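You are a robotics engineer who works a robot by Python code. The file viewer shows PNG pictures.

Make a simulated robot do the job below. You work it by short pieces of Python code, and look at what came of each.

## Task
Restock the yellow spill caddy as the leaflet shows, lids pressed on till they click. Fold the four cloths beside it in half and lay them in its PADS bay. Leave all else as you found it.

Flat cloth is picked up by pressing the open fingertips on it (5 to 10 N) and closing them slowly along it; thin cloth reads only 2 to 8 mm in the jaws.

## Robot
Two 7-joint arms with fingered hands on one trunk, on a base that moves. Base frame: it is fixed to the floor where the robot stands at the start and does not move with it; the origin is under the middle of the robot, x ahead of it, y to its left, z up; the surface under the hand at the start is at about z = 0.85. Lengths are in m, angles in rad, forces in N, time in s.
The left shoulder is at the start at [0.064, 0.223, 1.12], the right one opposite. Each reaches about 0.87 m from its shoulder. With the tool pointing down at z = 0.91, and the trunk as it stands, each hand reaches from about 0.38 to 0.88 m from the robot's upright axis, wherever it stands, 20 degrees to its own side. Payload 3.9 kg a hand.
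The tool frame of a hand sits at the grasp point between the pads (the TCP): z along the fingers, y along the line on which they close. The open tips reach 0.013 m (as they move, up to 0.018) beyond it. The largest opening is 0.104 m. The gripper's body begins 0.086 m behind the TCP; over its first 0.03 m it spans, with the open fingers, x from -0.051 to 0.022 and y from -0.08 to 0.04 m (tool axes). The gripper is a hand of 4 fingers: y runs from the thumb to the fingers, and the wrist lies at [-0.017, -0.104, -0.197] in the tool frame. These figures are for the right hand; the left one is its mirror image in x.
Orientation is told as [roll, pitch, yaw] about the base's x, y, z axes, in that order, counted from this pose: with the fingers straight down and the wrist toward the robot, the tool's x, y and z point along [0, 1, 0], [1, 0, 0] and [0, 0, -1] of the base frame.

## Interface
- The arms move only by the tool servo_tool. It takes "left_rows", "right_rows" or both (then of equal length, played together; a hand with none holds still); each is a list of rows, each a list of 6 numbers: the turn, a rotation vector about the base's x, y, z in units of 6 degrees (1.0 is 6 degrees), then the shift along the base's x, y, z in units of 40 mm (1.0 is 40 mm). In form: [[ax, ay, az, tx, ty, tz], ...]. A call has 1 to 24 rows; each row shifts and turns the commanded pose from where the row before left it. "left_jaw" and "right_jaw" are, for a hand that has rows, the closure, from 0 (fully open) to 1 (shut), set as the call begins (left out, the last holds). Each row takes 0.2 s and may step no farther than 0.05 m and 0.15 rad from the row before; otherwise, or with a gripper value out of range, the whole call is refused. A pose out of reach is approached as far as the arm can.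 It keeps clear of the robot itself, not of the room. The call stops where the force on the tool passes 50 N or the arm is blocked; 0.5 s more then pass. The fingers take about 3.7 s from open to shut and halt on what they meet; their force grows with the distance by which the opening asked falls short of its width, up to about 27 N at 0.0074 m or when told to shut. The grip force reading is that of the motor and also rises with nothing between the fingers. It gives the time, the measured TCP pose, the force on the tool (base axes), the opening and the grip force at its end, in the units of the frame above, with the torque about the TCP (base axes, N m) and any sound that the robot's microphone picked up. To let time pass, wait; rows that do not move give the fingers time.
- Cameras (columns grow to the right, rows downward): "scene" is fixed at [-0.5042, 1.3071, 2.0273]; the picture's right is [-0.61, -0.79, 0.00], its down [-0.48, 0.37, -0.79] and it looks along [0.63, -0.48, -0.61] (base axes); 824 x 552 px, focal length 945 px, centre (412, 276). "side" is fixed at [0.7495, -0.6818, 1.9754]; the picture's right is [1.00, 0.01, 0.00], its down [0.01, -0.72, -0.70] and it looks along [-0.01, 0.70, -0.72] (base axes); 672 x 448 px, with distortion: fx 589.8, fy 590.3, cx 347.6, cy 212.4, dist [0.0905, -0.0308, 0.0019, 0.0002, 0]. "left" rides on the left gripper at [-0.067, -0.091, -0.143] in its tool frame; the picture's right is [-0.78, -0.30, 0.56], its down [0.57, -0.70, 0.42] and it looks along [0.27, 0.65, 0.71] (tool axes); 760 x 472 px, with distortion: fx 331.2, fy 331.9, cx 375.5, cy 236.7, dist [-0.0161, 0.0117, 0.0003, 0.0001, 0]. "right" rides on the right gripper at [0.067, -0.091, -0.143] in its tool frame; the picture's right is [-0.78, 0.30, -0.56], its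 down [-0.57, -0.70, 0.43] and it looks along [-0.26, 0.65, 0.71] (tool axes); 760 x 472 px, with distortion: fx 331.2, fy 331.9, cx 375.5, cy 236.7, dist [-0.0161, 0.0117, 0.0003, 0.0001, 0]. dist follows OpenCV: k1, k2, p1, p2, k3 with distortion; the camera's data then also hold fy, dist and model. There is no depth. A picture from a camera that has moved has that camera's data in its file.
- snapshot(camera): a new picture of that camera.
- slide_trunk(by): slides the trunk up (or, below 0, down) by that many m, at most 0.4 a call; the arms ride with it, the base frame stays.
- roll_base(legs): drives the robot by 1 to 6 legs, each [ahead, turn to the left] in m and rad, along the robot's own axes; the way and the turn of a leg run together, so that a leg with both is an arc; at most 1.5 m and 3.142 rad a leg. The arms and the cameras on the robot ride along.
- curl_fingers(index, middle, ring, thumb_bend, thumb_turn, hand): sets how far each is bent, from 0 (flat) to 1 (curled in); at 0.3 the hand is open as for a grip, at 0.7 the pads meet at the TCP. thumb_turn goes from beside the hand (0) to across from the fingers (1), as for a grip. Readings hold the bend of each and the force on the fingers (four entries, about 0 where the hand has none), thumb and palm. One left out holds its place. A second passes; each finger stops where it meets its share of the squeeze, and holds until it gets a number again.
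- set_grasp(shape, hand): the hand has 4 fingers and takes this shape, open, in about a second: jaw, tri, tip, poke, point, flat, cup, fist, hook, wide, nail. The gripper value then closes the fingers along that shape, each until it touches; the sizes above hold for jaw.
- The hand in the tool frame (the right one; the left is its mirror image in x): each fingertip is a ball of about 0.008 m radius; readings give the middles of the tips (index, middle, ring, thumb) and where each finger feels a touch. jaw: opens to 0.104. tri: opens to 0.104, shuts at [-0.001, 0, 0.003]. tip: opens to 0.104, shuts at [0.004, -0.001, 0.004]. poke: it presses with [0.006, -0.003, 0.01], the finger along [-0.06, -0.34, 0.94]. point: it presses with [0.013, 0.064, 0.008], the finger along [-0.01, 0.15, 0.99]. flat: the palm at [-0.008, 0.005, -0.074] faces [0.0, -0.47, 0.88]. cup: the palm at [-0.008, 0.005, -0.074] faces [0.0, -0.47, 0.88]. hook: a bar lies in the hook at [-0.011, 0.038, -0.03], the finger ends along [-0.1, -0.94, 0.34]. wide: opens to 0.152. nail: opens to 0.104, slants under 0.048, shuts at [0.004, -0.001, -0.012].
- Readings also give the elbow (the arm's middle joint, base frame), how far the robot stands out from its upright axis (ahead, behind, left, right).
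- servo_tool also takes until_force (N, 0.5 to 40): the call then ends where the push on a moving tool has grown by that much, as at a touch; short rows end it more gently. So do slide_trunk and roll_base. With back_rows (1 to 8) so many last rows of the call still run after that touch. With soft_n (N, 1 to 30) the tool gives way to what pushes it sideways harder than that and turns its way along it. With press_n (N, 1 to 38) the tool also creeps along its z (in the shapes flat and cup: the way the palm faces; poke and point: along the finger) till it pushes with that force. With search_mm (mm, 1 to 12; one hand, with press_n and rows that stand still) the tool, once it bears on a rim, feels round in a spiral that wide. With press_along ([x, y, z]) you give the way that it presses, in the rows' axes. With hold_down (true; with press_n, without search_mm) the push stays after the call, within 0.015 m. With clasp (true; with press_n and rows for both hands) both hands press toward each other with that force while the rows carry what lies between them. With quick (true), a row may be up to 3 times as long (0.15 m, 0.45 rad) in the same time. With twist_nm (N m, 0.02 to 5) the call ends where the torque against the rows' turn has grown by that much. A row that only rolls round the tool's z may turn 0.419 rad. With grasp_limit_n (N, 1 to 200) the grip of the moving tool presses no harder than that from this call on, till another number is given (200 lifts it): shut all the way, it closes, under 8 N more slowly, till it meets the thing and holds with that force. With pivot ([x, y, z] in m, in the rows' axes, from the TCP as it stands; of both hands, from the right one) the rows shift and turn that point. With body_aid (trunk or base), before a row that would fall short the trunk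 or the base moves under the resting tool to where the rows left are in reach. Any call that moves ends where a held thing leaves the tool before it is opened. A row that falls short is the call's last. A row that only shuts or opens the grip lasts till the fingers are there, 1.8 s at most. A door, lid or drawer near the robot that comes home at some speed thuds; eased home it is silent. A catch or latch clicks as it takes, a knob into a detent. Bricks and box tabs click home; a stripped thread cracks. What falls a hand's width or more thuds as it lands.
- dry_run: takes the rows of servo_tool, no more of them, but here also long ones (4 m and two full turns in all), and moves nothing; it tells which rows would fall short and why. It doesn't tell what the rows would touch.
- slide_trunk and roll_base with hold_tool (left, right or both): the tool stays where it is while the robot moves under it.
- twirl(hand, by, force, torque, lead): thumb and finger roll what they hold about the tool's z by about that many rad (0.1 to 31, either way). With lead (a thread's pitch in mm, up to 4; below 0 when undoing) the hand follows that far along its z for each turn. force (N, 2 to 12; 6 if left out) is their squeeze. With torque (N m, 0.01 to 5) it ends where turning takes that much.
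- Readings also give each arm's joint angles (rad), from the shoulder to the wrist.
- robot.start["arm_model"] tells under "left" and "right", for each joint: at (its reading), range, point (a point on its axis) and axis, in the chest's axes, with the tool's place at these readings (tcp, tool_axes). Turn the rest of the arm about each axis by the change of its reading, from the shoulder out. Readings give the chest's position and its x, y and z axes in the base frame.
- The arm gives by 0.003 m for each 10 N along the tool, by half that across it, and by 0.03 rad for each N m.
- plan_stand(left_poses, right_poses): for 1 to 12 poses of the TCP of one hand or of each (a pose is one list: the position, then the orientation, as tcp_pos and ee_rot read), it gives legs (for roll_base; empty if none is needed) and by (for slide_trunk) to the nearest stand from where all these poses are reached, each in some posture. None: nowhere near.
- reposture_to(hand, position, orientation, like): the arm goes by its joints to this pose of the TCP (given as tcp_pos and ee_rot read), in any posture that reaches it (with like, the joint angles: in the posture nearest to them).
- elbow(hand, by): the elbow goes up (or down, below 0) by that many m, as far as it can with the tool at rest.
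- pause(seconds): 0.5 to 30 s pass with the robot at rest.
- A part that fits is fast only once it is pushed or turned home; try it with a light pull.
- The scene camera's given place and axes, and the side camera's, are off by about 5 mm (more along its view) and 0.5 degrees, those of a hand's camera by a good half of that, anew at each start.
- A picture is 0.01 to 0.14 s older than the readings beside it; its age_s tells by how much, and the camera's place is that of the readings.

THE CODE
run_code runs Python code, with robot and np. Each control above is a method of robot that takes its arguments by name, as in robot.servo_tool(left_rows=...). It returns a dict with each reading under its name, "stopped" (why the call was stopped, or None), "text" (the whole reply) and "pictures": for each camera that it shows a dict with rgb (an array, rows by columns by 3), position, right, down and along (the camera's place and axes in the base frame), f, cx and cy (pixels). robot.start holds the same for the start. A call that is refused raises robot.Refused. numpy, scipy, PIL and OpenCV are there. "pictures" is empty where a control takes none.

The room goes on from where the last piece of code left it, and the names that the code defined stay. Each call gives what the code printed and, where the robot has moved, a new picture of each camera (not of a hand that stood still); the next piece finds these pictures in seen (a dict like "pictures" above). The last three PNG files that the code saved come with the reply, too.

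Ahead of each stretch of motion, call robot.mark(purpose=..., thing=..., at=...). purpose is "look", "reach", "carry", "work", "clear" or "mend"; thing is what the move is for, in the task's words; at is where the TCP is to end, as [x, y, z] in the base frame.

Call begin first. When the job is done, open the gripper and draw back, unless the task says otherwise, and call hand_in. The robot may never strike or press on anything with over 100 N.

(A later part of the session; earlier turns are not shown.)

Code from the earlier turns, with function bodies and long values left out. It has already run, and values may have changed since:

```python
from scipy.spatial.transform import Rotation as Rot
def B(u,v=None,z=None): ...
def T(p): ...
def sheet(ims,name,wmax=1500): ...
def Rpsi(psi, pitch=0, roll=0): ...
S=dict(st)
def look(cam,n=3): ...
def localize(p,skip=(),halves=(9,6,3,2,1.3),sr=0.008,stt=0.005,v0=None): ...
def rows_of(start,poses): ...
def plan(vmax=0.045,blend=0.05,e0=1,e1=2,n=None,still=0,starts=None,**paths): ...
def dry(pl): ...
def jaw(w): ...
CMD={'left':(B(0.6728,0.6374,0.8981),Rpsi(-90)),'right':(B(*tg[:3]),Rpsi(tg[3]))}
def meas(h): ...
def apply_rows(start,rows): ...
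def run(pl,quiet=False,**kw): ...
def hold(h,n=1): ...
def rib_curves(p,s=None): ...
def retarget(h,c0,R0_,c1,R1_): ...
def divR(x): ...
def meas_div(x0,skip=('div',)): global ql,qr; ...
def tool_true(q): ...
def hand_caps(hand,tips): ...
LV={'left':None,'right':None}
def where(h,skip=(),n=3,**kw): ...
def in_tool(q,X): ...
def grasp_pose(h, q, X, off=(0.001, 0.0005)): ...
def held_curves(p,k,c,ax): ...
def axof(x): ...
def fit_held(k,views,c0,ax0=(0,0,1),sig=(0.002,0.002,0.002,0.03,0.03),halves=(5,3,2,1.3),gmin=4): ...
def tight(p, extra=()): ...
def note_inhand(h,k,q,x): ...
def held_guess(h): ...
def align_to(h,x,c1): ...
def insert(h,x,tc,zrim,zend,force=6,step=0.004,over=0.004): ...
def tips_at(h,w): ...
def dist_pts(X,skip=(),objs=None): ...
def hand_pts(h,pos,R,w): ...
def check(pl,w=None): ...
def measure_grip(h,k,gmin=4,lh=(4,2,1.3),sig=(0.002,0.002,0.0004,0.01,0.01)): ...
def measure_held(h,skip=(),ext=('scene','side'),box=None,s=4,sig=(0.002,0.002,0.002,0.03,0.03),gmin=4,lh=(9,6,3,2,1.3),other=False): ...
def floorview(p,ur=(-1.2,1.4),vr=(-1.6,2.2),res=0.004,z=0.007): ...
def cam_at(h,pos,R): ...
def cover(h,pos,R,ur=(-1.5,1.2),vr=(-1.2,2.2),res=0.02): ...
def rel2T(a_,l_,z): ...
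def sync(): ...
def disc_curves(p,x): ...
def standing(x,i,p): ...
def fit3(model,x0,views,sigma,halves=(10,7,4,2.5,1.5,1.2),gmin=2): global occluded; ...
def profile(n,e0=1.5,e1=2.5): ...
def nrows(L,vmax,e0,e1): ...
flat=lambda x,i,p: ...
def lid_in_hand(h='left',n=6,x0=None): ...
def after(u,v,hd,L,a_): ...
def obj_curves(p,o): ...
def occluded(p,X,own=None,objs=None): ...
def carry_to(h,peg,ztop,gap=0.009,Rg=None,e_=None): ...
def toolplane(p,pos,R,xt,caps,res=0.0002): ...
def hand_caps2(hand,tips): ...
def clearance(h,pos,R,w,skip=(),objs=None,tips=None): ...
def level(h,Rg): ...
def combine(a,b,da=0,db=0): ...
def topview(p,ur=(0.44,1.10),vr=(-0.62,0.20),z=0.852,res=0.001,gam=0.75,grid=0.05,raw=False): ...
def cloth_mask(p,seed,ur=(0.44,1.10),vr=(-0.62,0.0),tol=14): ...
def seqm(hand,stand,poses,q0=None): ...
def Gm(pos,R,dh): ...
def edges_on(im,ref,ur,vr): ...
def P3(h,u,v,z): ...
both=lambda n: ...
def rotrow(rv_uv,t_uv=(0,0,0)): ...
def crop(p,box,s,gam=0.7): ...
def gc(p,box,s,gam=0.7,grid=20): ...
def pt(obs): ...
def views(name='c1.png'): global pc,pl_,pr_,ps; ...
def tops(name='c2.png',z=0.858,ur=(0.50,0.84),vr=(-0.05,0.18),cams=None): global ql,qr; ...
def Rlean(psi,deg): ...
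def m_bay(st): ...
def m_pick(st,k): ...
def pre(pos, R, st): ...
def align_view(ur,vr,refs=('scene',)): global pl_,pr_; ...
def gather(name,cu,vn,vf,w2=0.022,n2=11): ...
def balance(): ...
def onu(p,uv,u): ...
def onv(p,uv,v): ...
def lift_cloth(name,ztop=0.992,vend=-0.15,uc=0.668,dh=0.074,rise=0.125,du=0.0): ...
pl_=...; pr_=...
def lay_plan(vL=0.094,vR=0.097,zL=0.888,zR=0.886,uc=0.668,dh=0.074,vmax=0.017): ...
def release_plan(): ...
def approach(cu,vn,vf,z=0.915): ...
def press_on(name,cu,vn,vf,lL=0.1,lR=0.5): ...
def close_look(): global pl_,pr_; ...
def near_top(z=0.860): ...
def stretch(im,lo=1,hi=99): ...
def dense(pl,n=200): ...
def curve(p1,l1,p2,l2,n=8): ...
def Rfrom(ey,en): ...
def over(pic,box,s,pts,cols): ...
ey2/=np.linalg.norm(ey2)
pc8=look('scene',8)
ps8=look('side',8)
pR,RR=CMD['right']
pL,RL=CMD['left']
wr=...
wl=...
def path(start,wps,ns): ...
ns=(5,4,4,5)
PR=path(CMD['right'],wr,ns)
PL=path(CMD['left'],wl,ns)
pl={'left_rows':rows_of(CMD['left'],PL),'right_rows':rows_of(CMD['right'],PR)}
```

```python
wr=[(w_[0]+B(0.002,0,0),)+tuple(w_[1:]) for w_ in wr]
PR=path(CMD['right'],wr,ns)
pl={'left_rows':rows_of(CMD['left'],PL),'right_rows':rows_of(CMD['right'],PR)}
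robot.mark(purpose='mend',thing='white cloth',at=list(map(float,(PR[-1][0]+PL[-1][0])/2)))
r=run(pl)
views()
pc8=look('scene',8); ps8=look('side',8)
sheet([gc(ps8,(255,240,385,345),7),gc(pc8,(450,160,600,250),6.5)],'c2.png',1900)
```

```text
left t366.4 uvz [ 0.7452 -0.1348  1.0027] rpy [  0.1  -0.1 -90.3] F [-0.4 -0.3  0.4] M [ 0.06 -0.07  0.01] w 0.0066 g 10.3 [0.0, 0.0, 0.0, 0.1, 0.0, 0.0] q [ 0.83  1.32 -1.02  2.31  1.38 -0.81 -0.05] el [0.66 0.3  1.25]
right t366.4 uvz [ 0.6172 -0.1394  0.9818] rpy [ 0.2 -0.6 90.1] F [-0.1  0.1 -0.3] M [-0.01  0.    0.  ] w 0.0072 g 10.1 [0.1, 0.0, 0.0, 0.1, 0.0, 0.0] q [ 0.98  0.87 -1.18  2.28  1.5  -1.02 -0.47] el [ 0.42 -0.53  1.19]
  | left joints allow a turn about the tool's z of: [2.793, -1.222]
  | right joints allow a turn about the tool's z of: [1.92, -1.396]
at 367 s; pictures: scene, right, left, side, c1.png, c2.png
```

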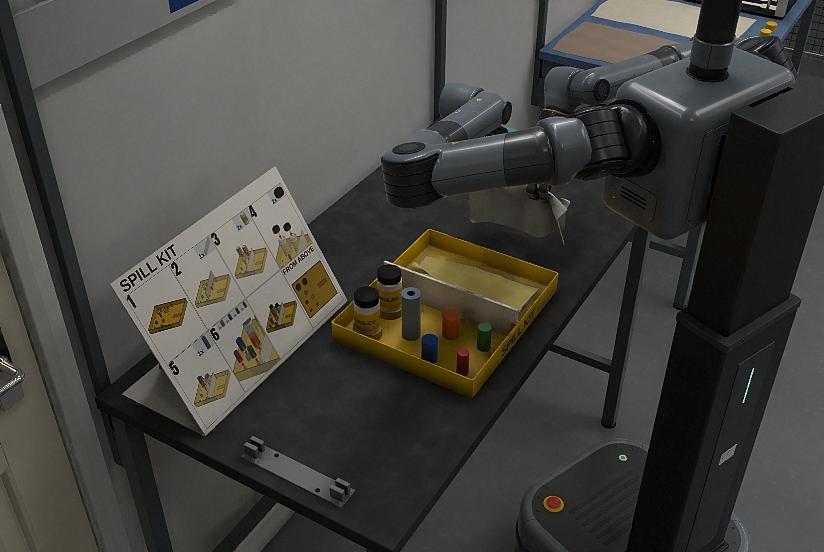

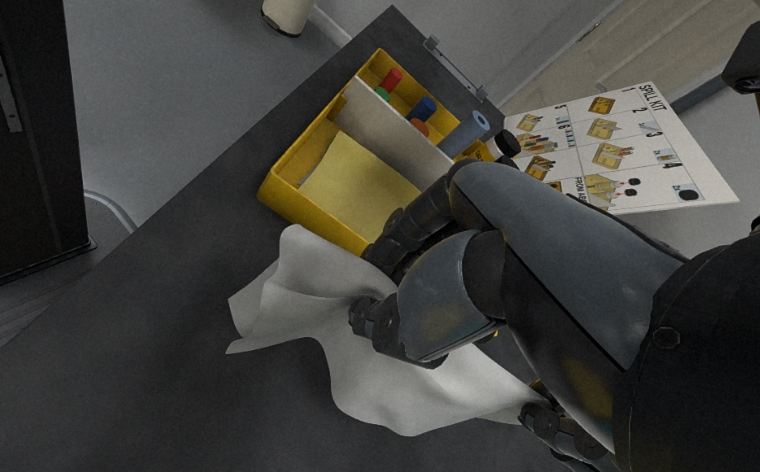

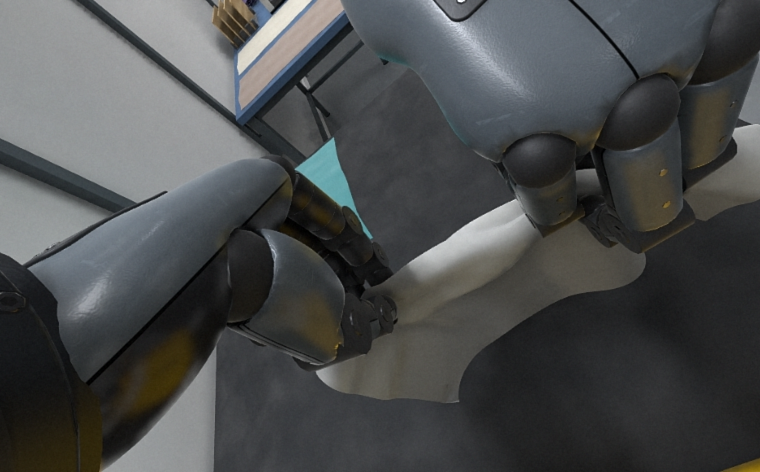

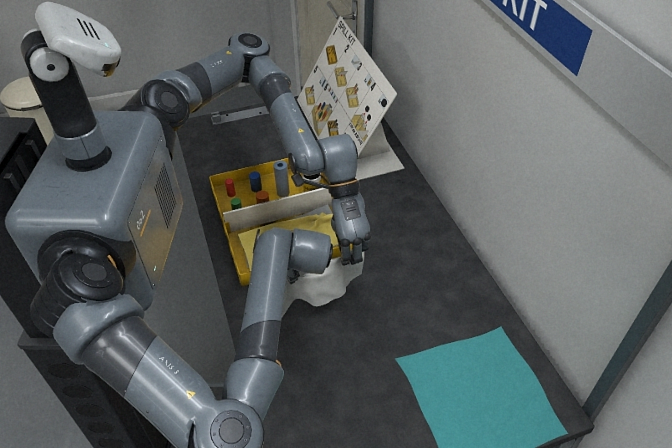

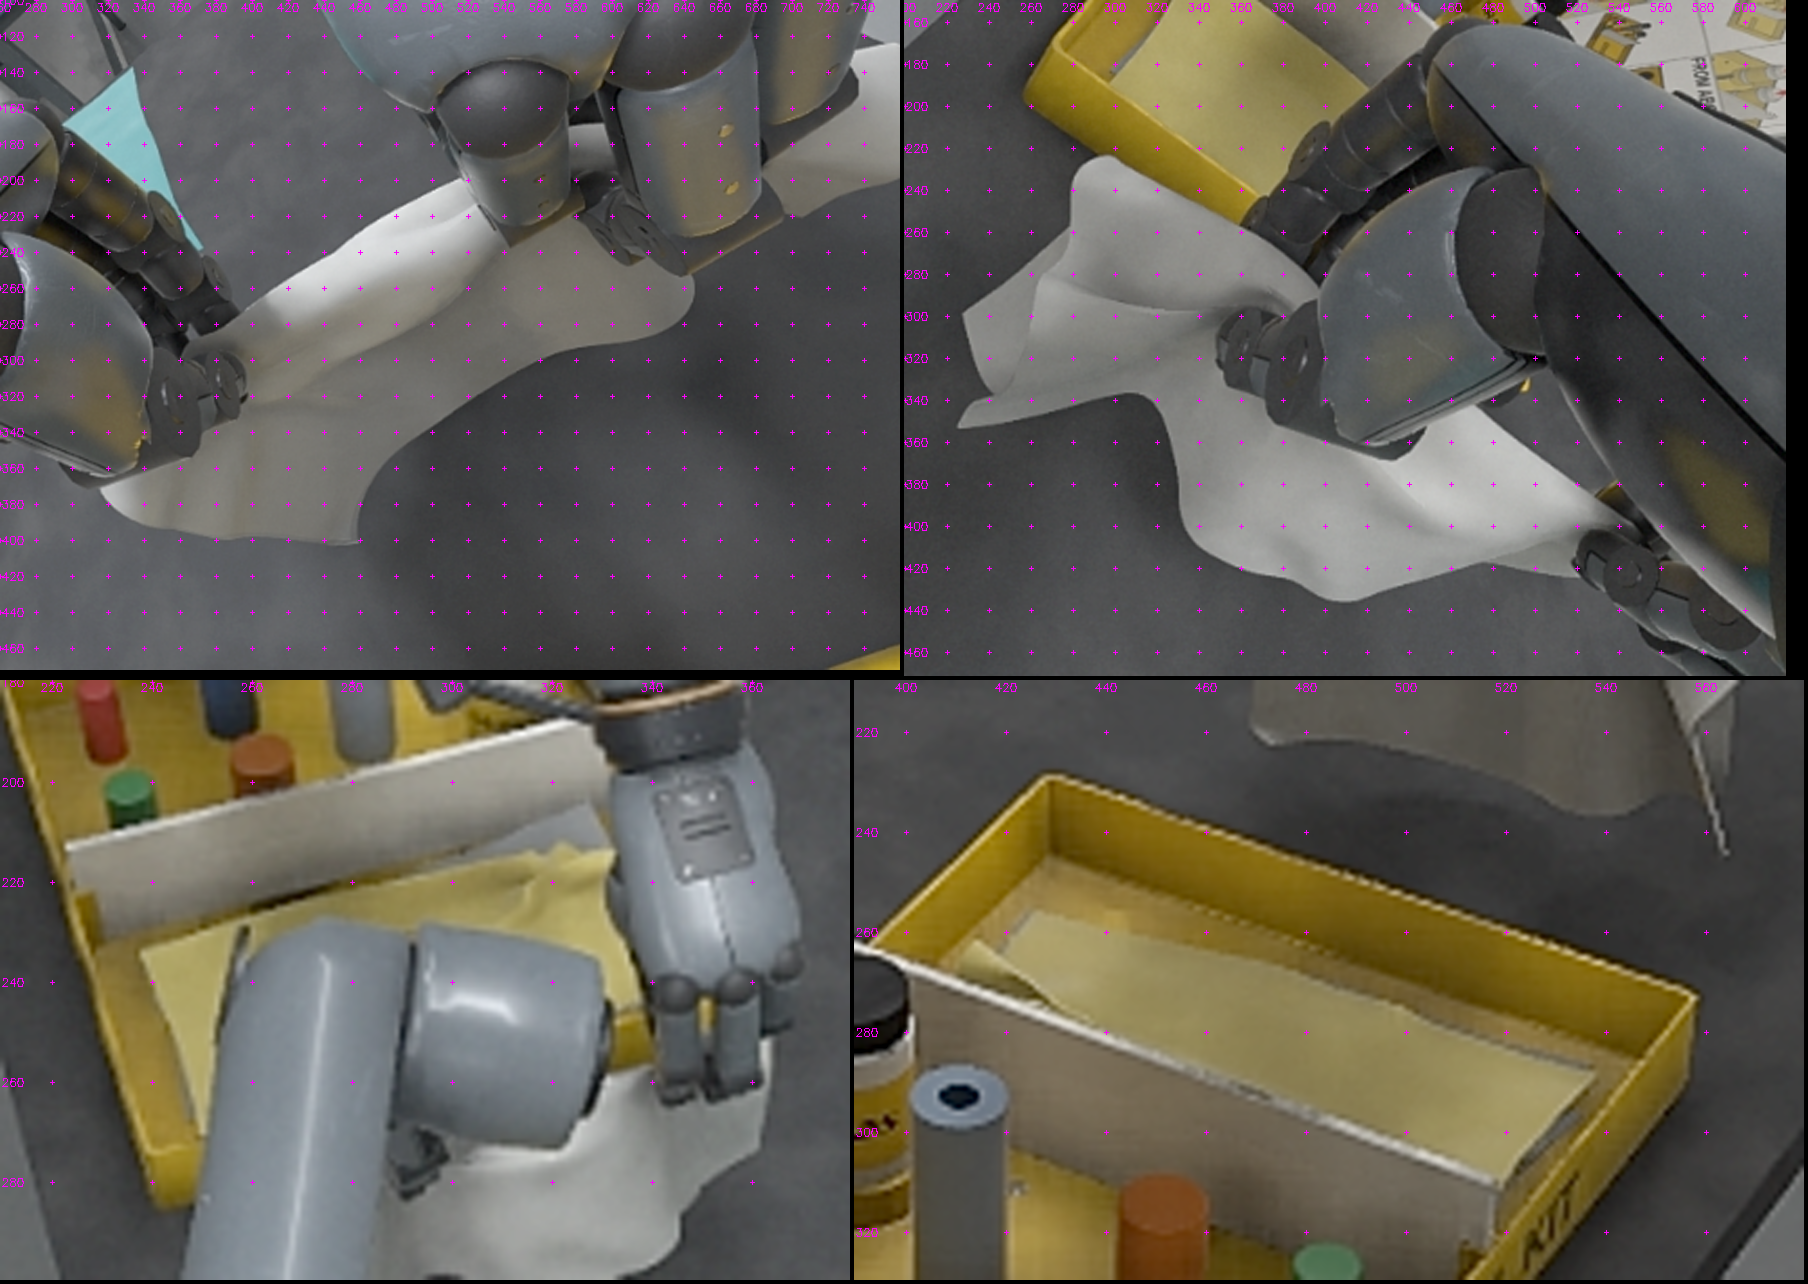

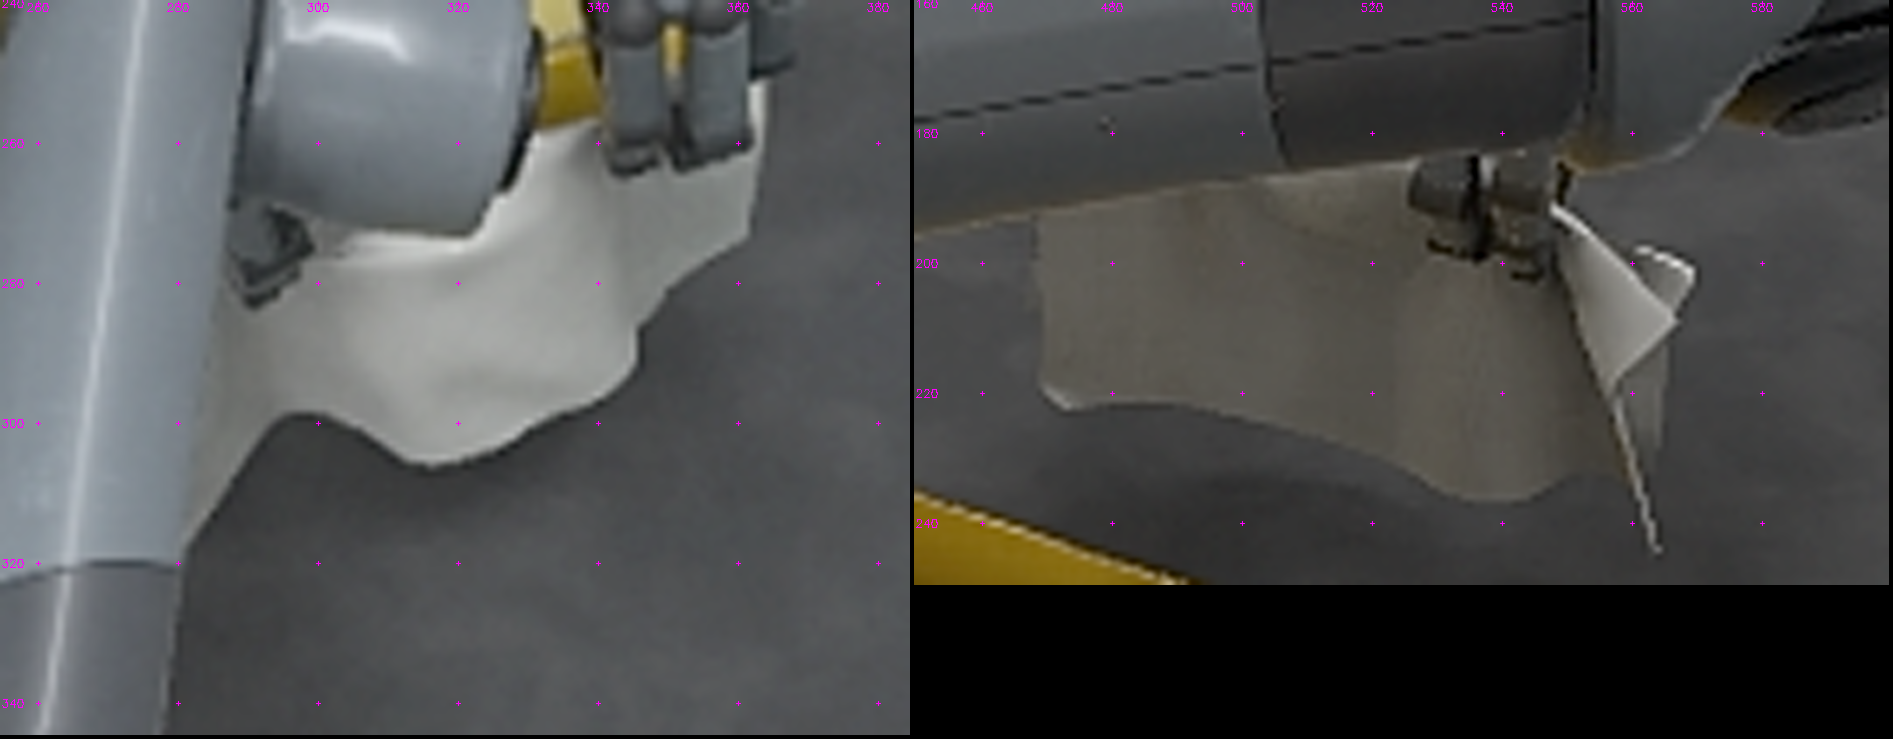

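```python
qr=localize(pr_,v0=LV['right']['v'],halves=(9,6,3,2,1.3)); print(qr['q'],T(tool_true(qr)[0]-qr['tcp']))
PRt=T(meas('right')[0])+[0,0.002,0.003]; PLt=T(meas('left')[0])+[-0.003,-0.003,0]
for nm,obs,P_ in (('near +v',[(qr,(227,299)),(pc8,(564,244.5))],PRt),('near -v',[(qr,(225,352.5)),(pc8,(564,230))],PRt),('near fold',[(qr,(292,224)),(pc8,(557,219))],PRt),('near B',[(qr,(263,283)),(pc8,(569,201))],PRt),('far +v',[(pl_,(458,402)),(pc8,(473.5,222))],PLt),('far +v',[(pl_,(458,402)),(ps8,(361,274))],PLt)):
    print(nm,end=' '); X=pt(obs); print('     from pinch',np.round(T(X)-P_,3),round(float(np.linalg.norm(T(X)-P_)),3))
```

```text
(220, 0.23, 0.85) [-0.0017  0.003   0.0056]
near +v [ 0.5558 -0.1335  0.8813] [[0.0, 0.0], [0.1, 0.0]]
     from pinch [-0.061  0.004 -0.103] 0.12
near -v [ 0.5738 -0.1681  0.8918] [[-0.2, -0.1], [-0.6, -0.2]]
     from pinch [-0.043 -0.031 -0.093] 0.107
near fold [ 0.56   -0.1032  0.9588] [[0.9, 0.3], [2.8, 1.1]]
     from pinch [-0.057  0.034 -0.026] 0.072
near B [ 0.5629 -0.1546  0.9748] [[0.1, 0.0], [0.6, 0.2]]
     from pinch [-0.054 -0.017 -0.01 ] 0.058
far +v [ 0.7634 -0.0994  0.8887] [[1.2, -1.0], [-4.4, -1.6]]
     from pinch [ 0.021  0.038 -0.114] 0.122
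far +v [ 0.7736 -0.1036  0.8684] [[-2.3, 1.2], [-6.8, 3.9]]
     from pinch [ 0.031  0.034 -0.134] 0.142
at 367 s; pictures: none, as the robot has not moved
```

```python
wl=[(B(0.745,v_,z_),Rpsi(-90)) for v_,z_ in [(-0.085,0.945),(0.005,0.924),(0.102,0.895)]]
wr=[(B(0.6165,v_,z_),Rpsi(90)) for v_,z_ in [(-0.100,0.934),(-0.010,0.917),(0.086,0.885)]]
pl=plan(vmax=0.017,e0=2,e1=3,blend=0.04,left=wl,right=wr)
print([round(float(np.linalg.norm(apply_rows(CMD['left'],pl['left_rows'][:i+1])[0]-apply_rows(CMD['right'],pl['right_rows'][:i+1])[0])),3) for i in range(len(pl['left_rows']))])
check(pl); r=dry(pl)
```

```text
[0.13, 0.13, 0.13, 0.13, 0.13, 0.129, 0.129, 0.129, 0.129, 0.129, 0.129, 0.129, 0.129, 0.129, 0.13, 0.13, 0.13, 0.13, 0.13]
   left 133 122 106 90 74 58 44 33 27 23 19:wall 23 28 37 48 36 24 16:div 13:div
   right 118 108 93 77 62 48 36 26 17:wall 14:wall 10:wall 11:wall 19:wall 27 37 40 29 22 19:div
   hh 55 55 55 55 55 55 55 55 54 54 54 54 54 54 54 54 54 54 54
DRY {'left_rows': 19, 'right_rows': 19} every row is in reach
left fingertips at the last pose, as now bent (base frame): [[0.656, 0.346, 0.892], [0.673, 0.357, 0.893], [0.687, 0.374, 0.959], [0.658, 0.363, 0.895]]
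right fingertips at the last pose, as now bent (base frame): [[0.536, 0.304, 0.882], [0.554, 0.309, 0.883], [0.576, 0.304, 0.949], [0.547, 0.292, 0.884]]
at 367 s; pictures: scene, side
```

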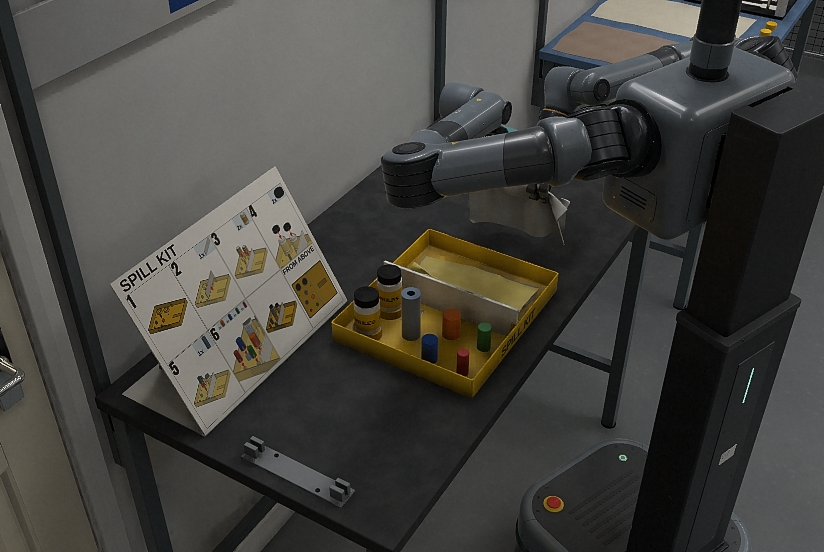

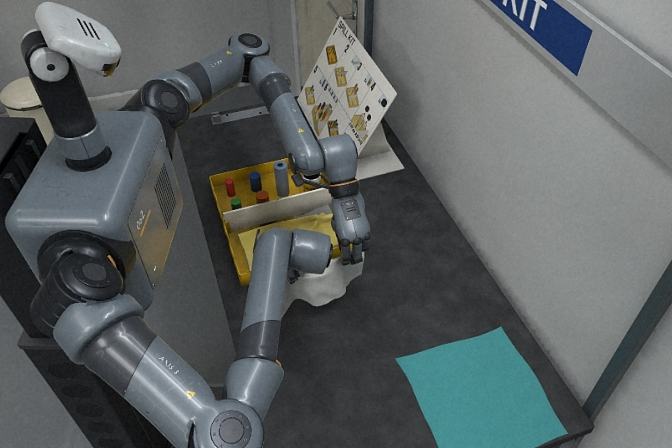

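```python
wl=[(B(0.745,v_,z_),Rpsi(-90)) for v_,z_ in [(-0.075,0.948),(0.005,0.927),(0.102,0.895)]]
wr=[(B(0.6165,v_,z_),Rpsi(90)) for v_,z_ in [(-0.090,0.937),(-0.010,0.921),(0.086,0.885)]]
pl=plan(vmax=0.017,e0=2,e1=3,blend=0.04,left=wl,right=wr)
robot.mark(purpose='carry',thing='white cloth',at=list(map(float,(wl[-1][0]+wr[-1][0])/2)))
r=run(pl)
views(); tops(z=0.862)
```

```text
left t371.2 uvz [0.7447 0.1014 0.8958] rpy [ -0.1  -0.1 -90.2] F [-0.2 -0.3  0.1] M [ 0.05 -0.04  0.  ] w 0.0066 g 10.0 [0.1, 0.0, 0.0, 0.0, 0.1, 0.0] q [ 0.4   1.82 -0.99  2.21  2.18 -0.5  -1.16] el [0.56 0.38 1.33]
right t371.2 uvz [0.6166 0.0859 0.8849] rpy [-0.1 -0.1 90.2] F [ 0.   0.1 -0.3] M [-0.02 -0.    0.01] w 0.0072 g 10.2 [0.1, 0.1, 0.1, 0.0, 0.0, 0.0] q [ 0.98  0.11 -1.48  1.76  1.03 -0.92 -0.16] el [ 0.51 -0.35  1.11]
  | left joints allow a turn about the tool's z of: [2.618, -0.175]
  | right joints allow a turn about the tool's z of: [1.396, -1.047]
left (11, 0.77, 0.36) true-told [0. 0. 0.]
right (167, 0.29, 0.77) true-told [-0.0027  0.0036  0.0094]
at 371 s; pictures: scene, right, left, side, c1.png, c2.png
```

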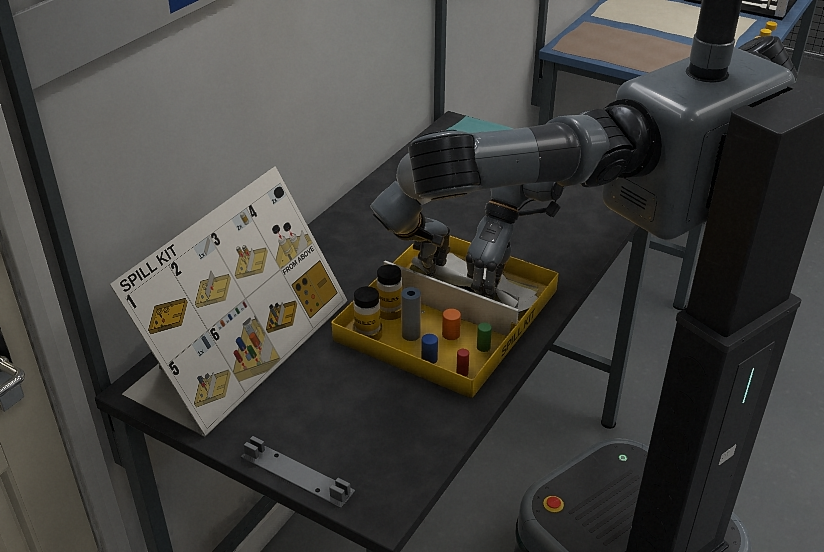

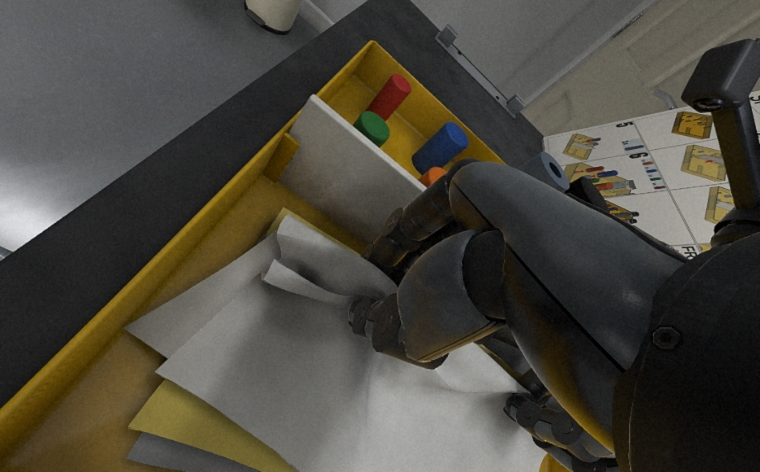

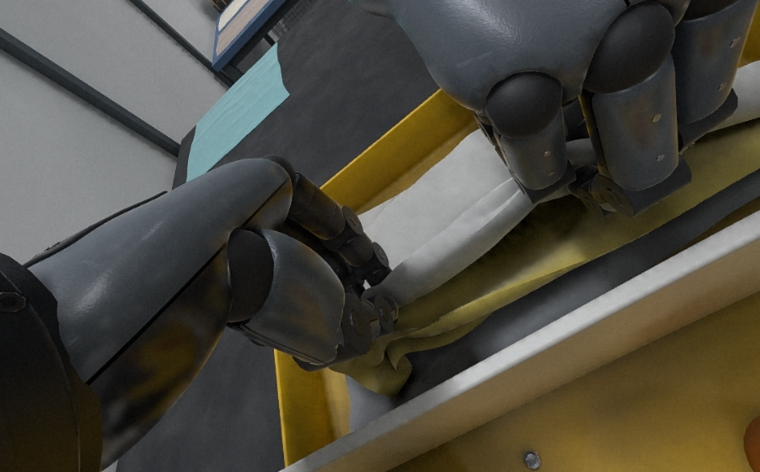

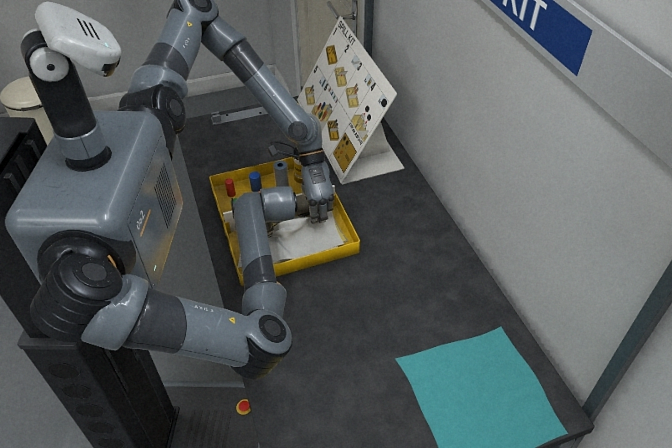

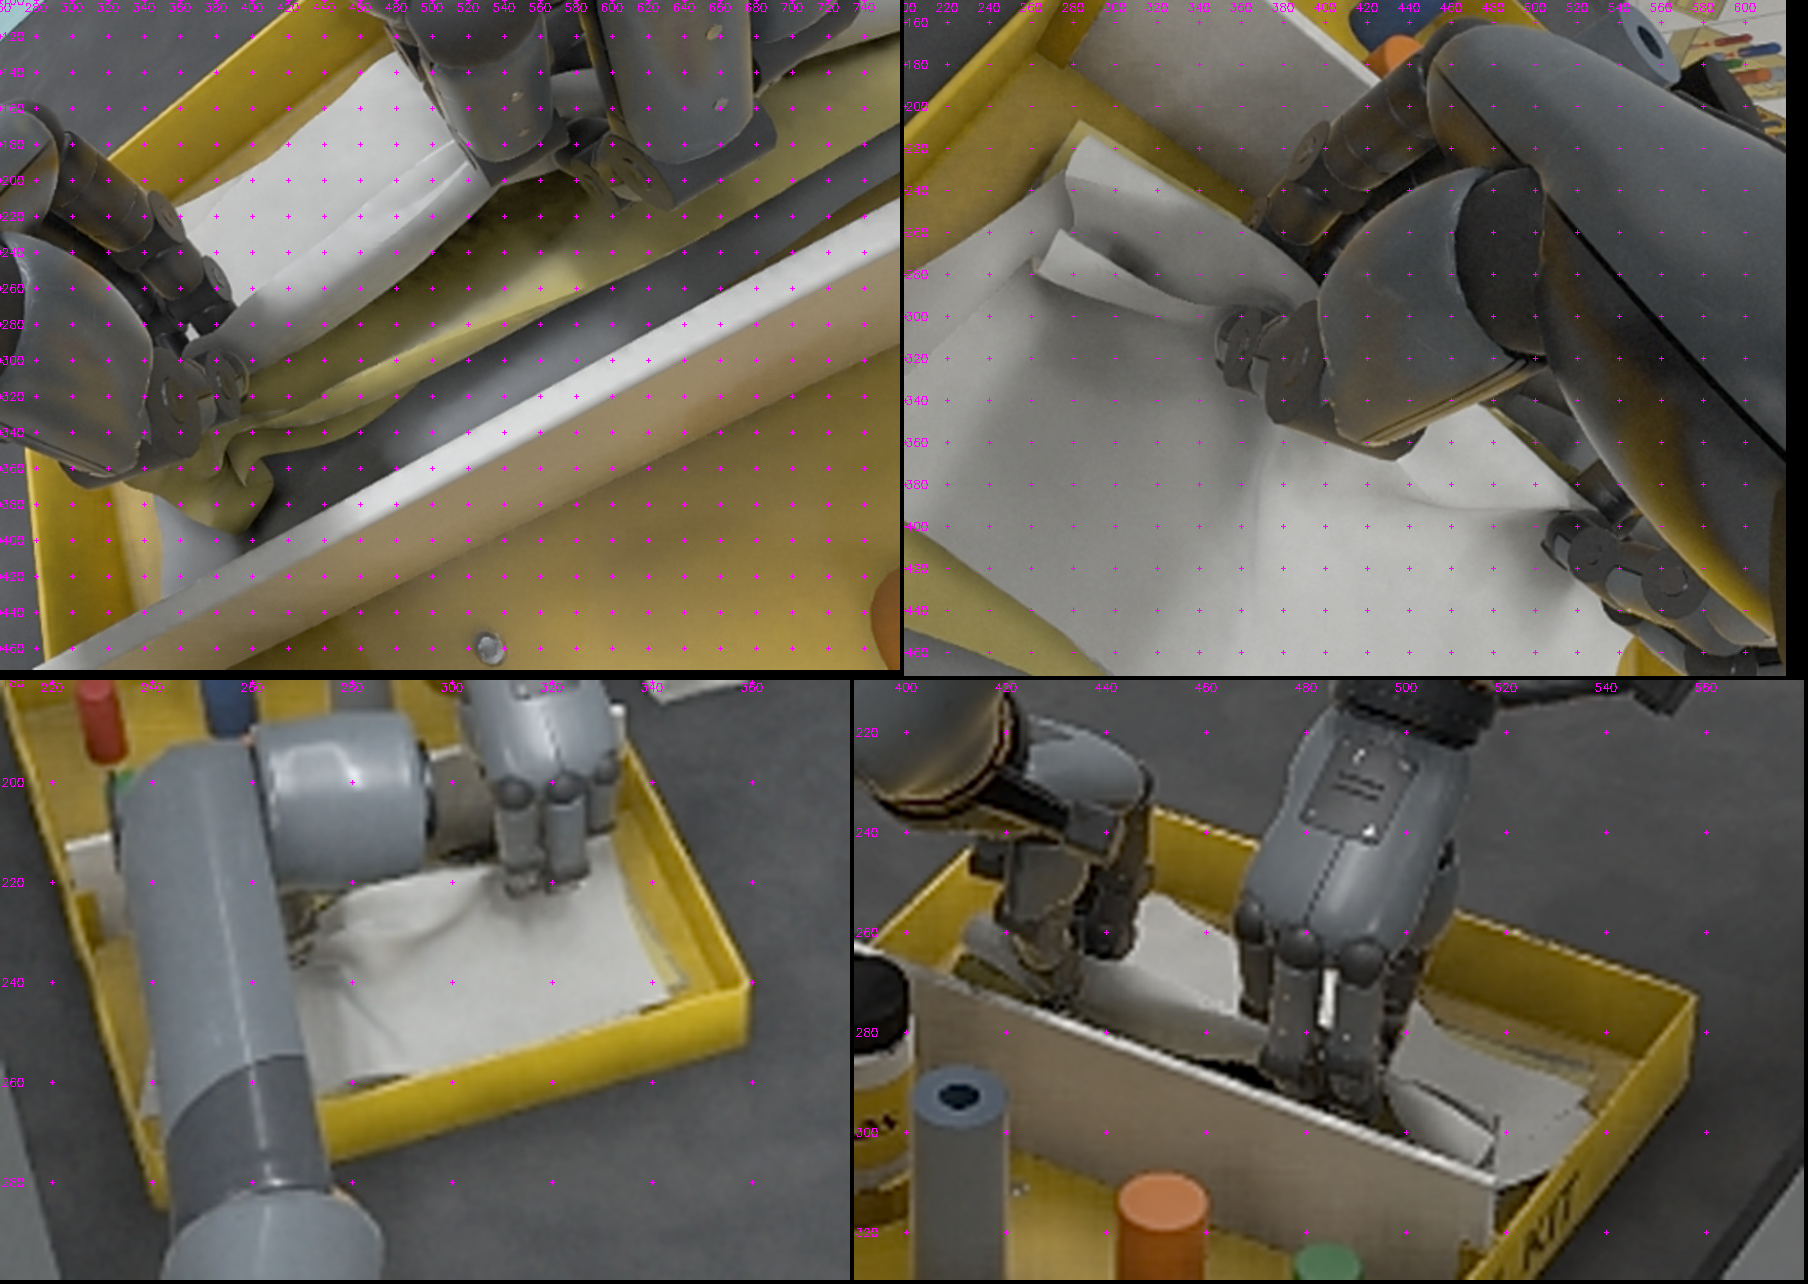

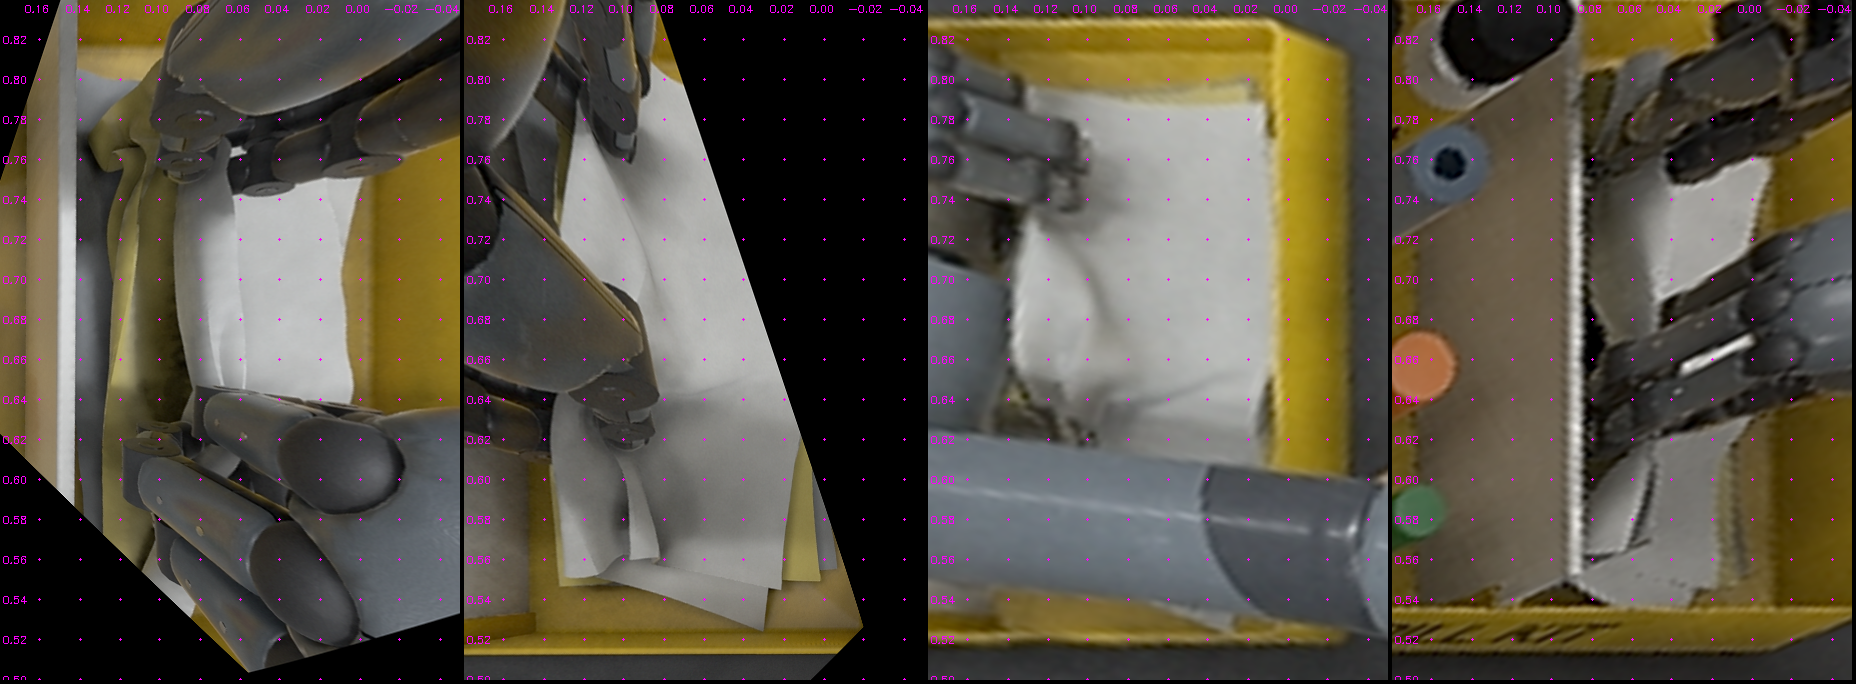

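```python
pl=release_plan()
check(pl,{'left':0.022,'right':0.02})
robot.mark(purpose='clear',thing='white cloth',at=list(map(float,(apply_rows(CMD['left'],pl['left_rows'])[0]+apply_rows(CMD['right'],pl['right_rows'])[0])/2)))
r=run(pl,left_jaw=jaw(0.022),right_jaw=jaw(0.020))
views(); tops(z=0.862)
```

```text
left 12:div 14:div 15:div 15:div 15:div 13:div 15:div 24 37 43
   right 18:div 19:div 21 20:div 20:div 21 21 29 41 47
   hh 53 51 50 50 50 50 50 50 50 50
left t373.8 uvz [0.7432 0.107  0.9683] rpy [  0.1   7.7 -90.1] F [-0.2 -0.2  0.2] M [ 0.04 -0.05 -0.01] w 0.0207 g 0.0 [0.0, 0.1, 0.0, 0.1, 0.0, 0.0] q [ 0.52  2.01 -0.93  2.37  2.08 -0.62 -0.9 ] el [0.54 0.37 1.38]
right t373.8 uvz [0.6182 0.0914 0.9566] rpy [ 0.1 -8.1 89.8] F [-0.1  0.  -0.4] M [ 0.03  0.01 -0.01] w 0.0195 g 0.0 [0.0, 0.0, 0.0, 0.1, 0.0, 0.0] q [ 0.99  0.19 -1.36  1.91  1.1  -0.92 -0.15] el [ 0.51 -0.37  1.12]
  | left joints allow a turn about the tool's z of: [2.618, -0.349]
  | right joints allow a turn about the tool's z of: [0.873, -1.396]
left (38, 0.8, 0.45) true-told [0. 0. 0.]
right (214, 0.25, 0.81) true-told [-0.0023  0.0029  0.0085]
at 374 s; pictures: scene, right, left, side, c1.png, c2.png
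```

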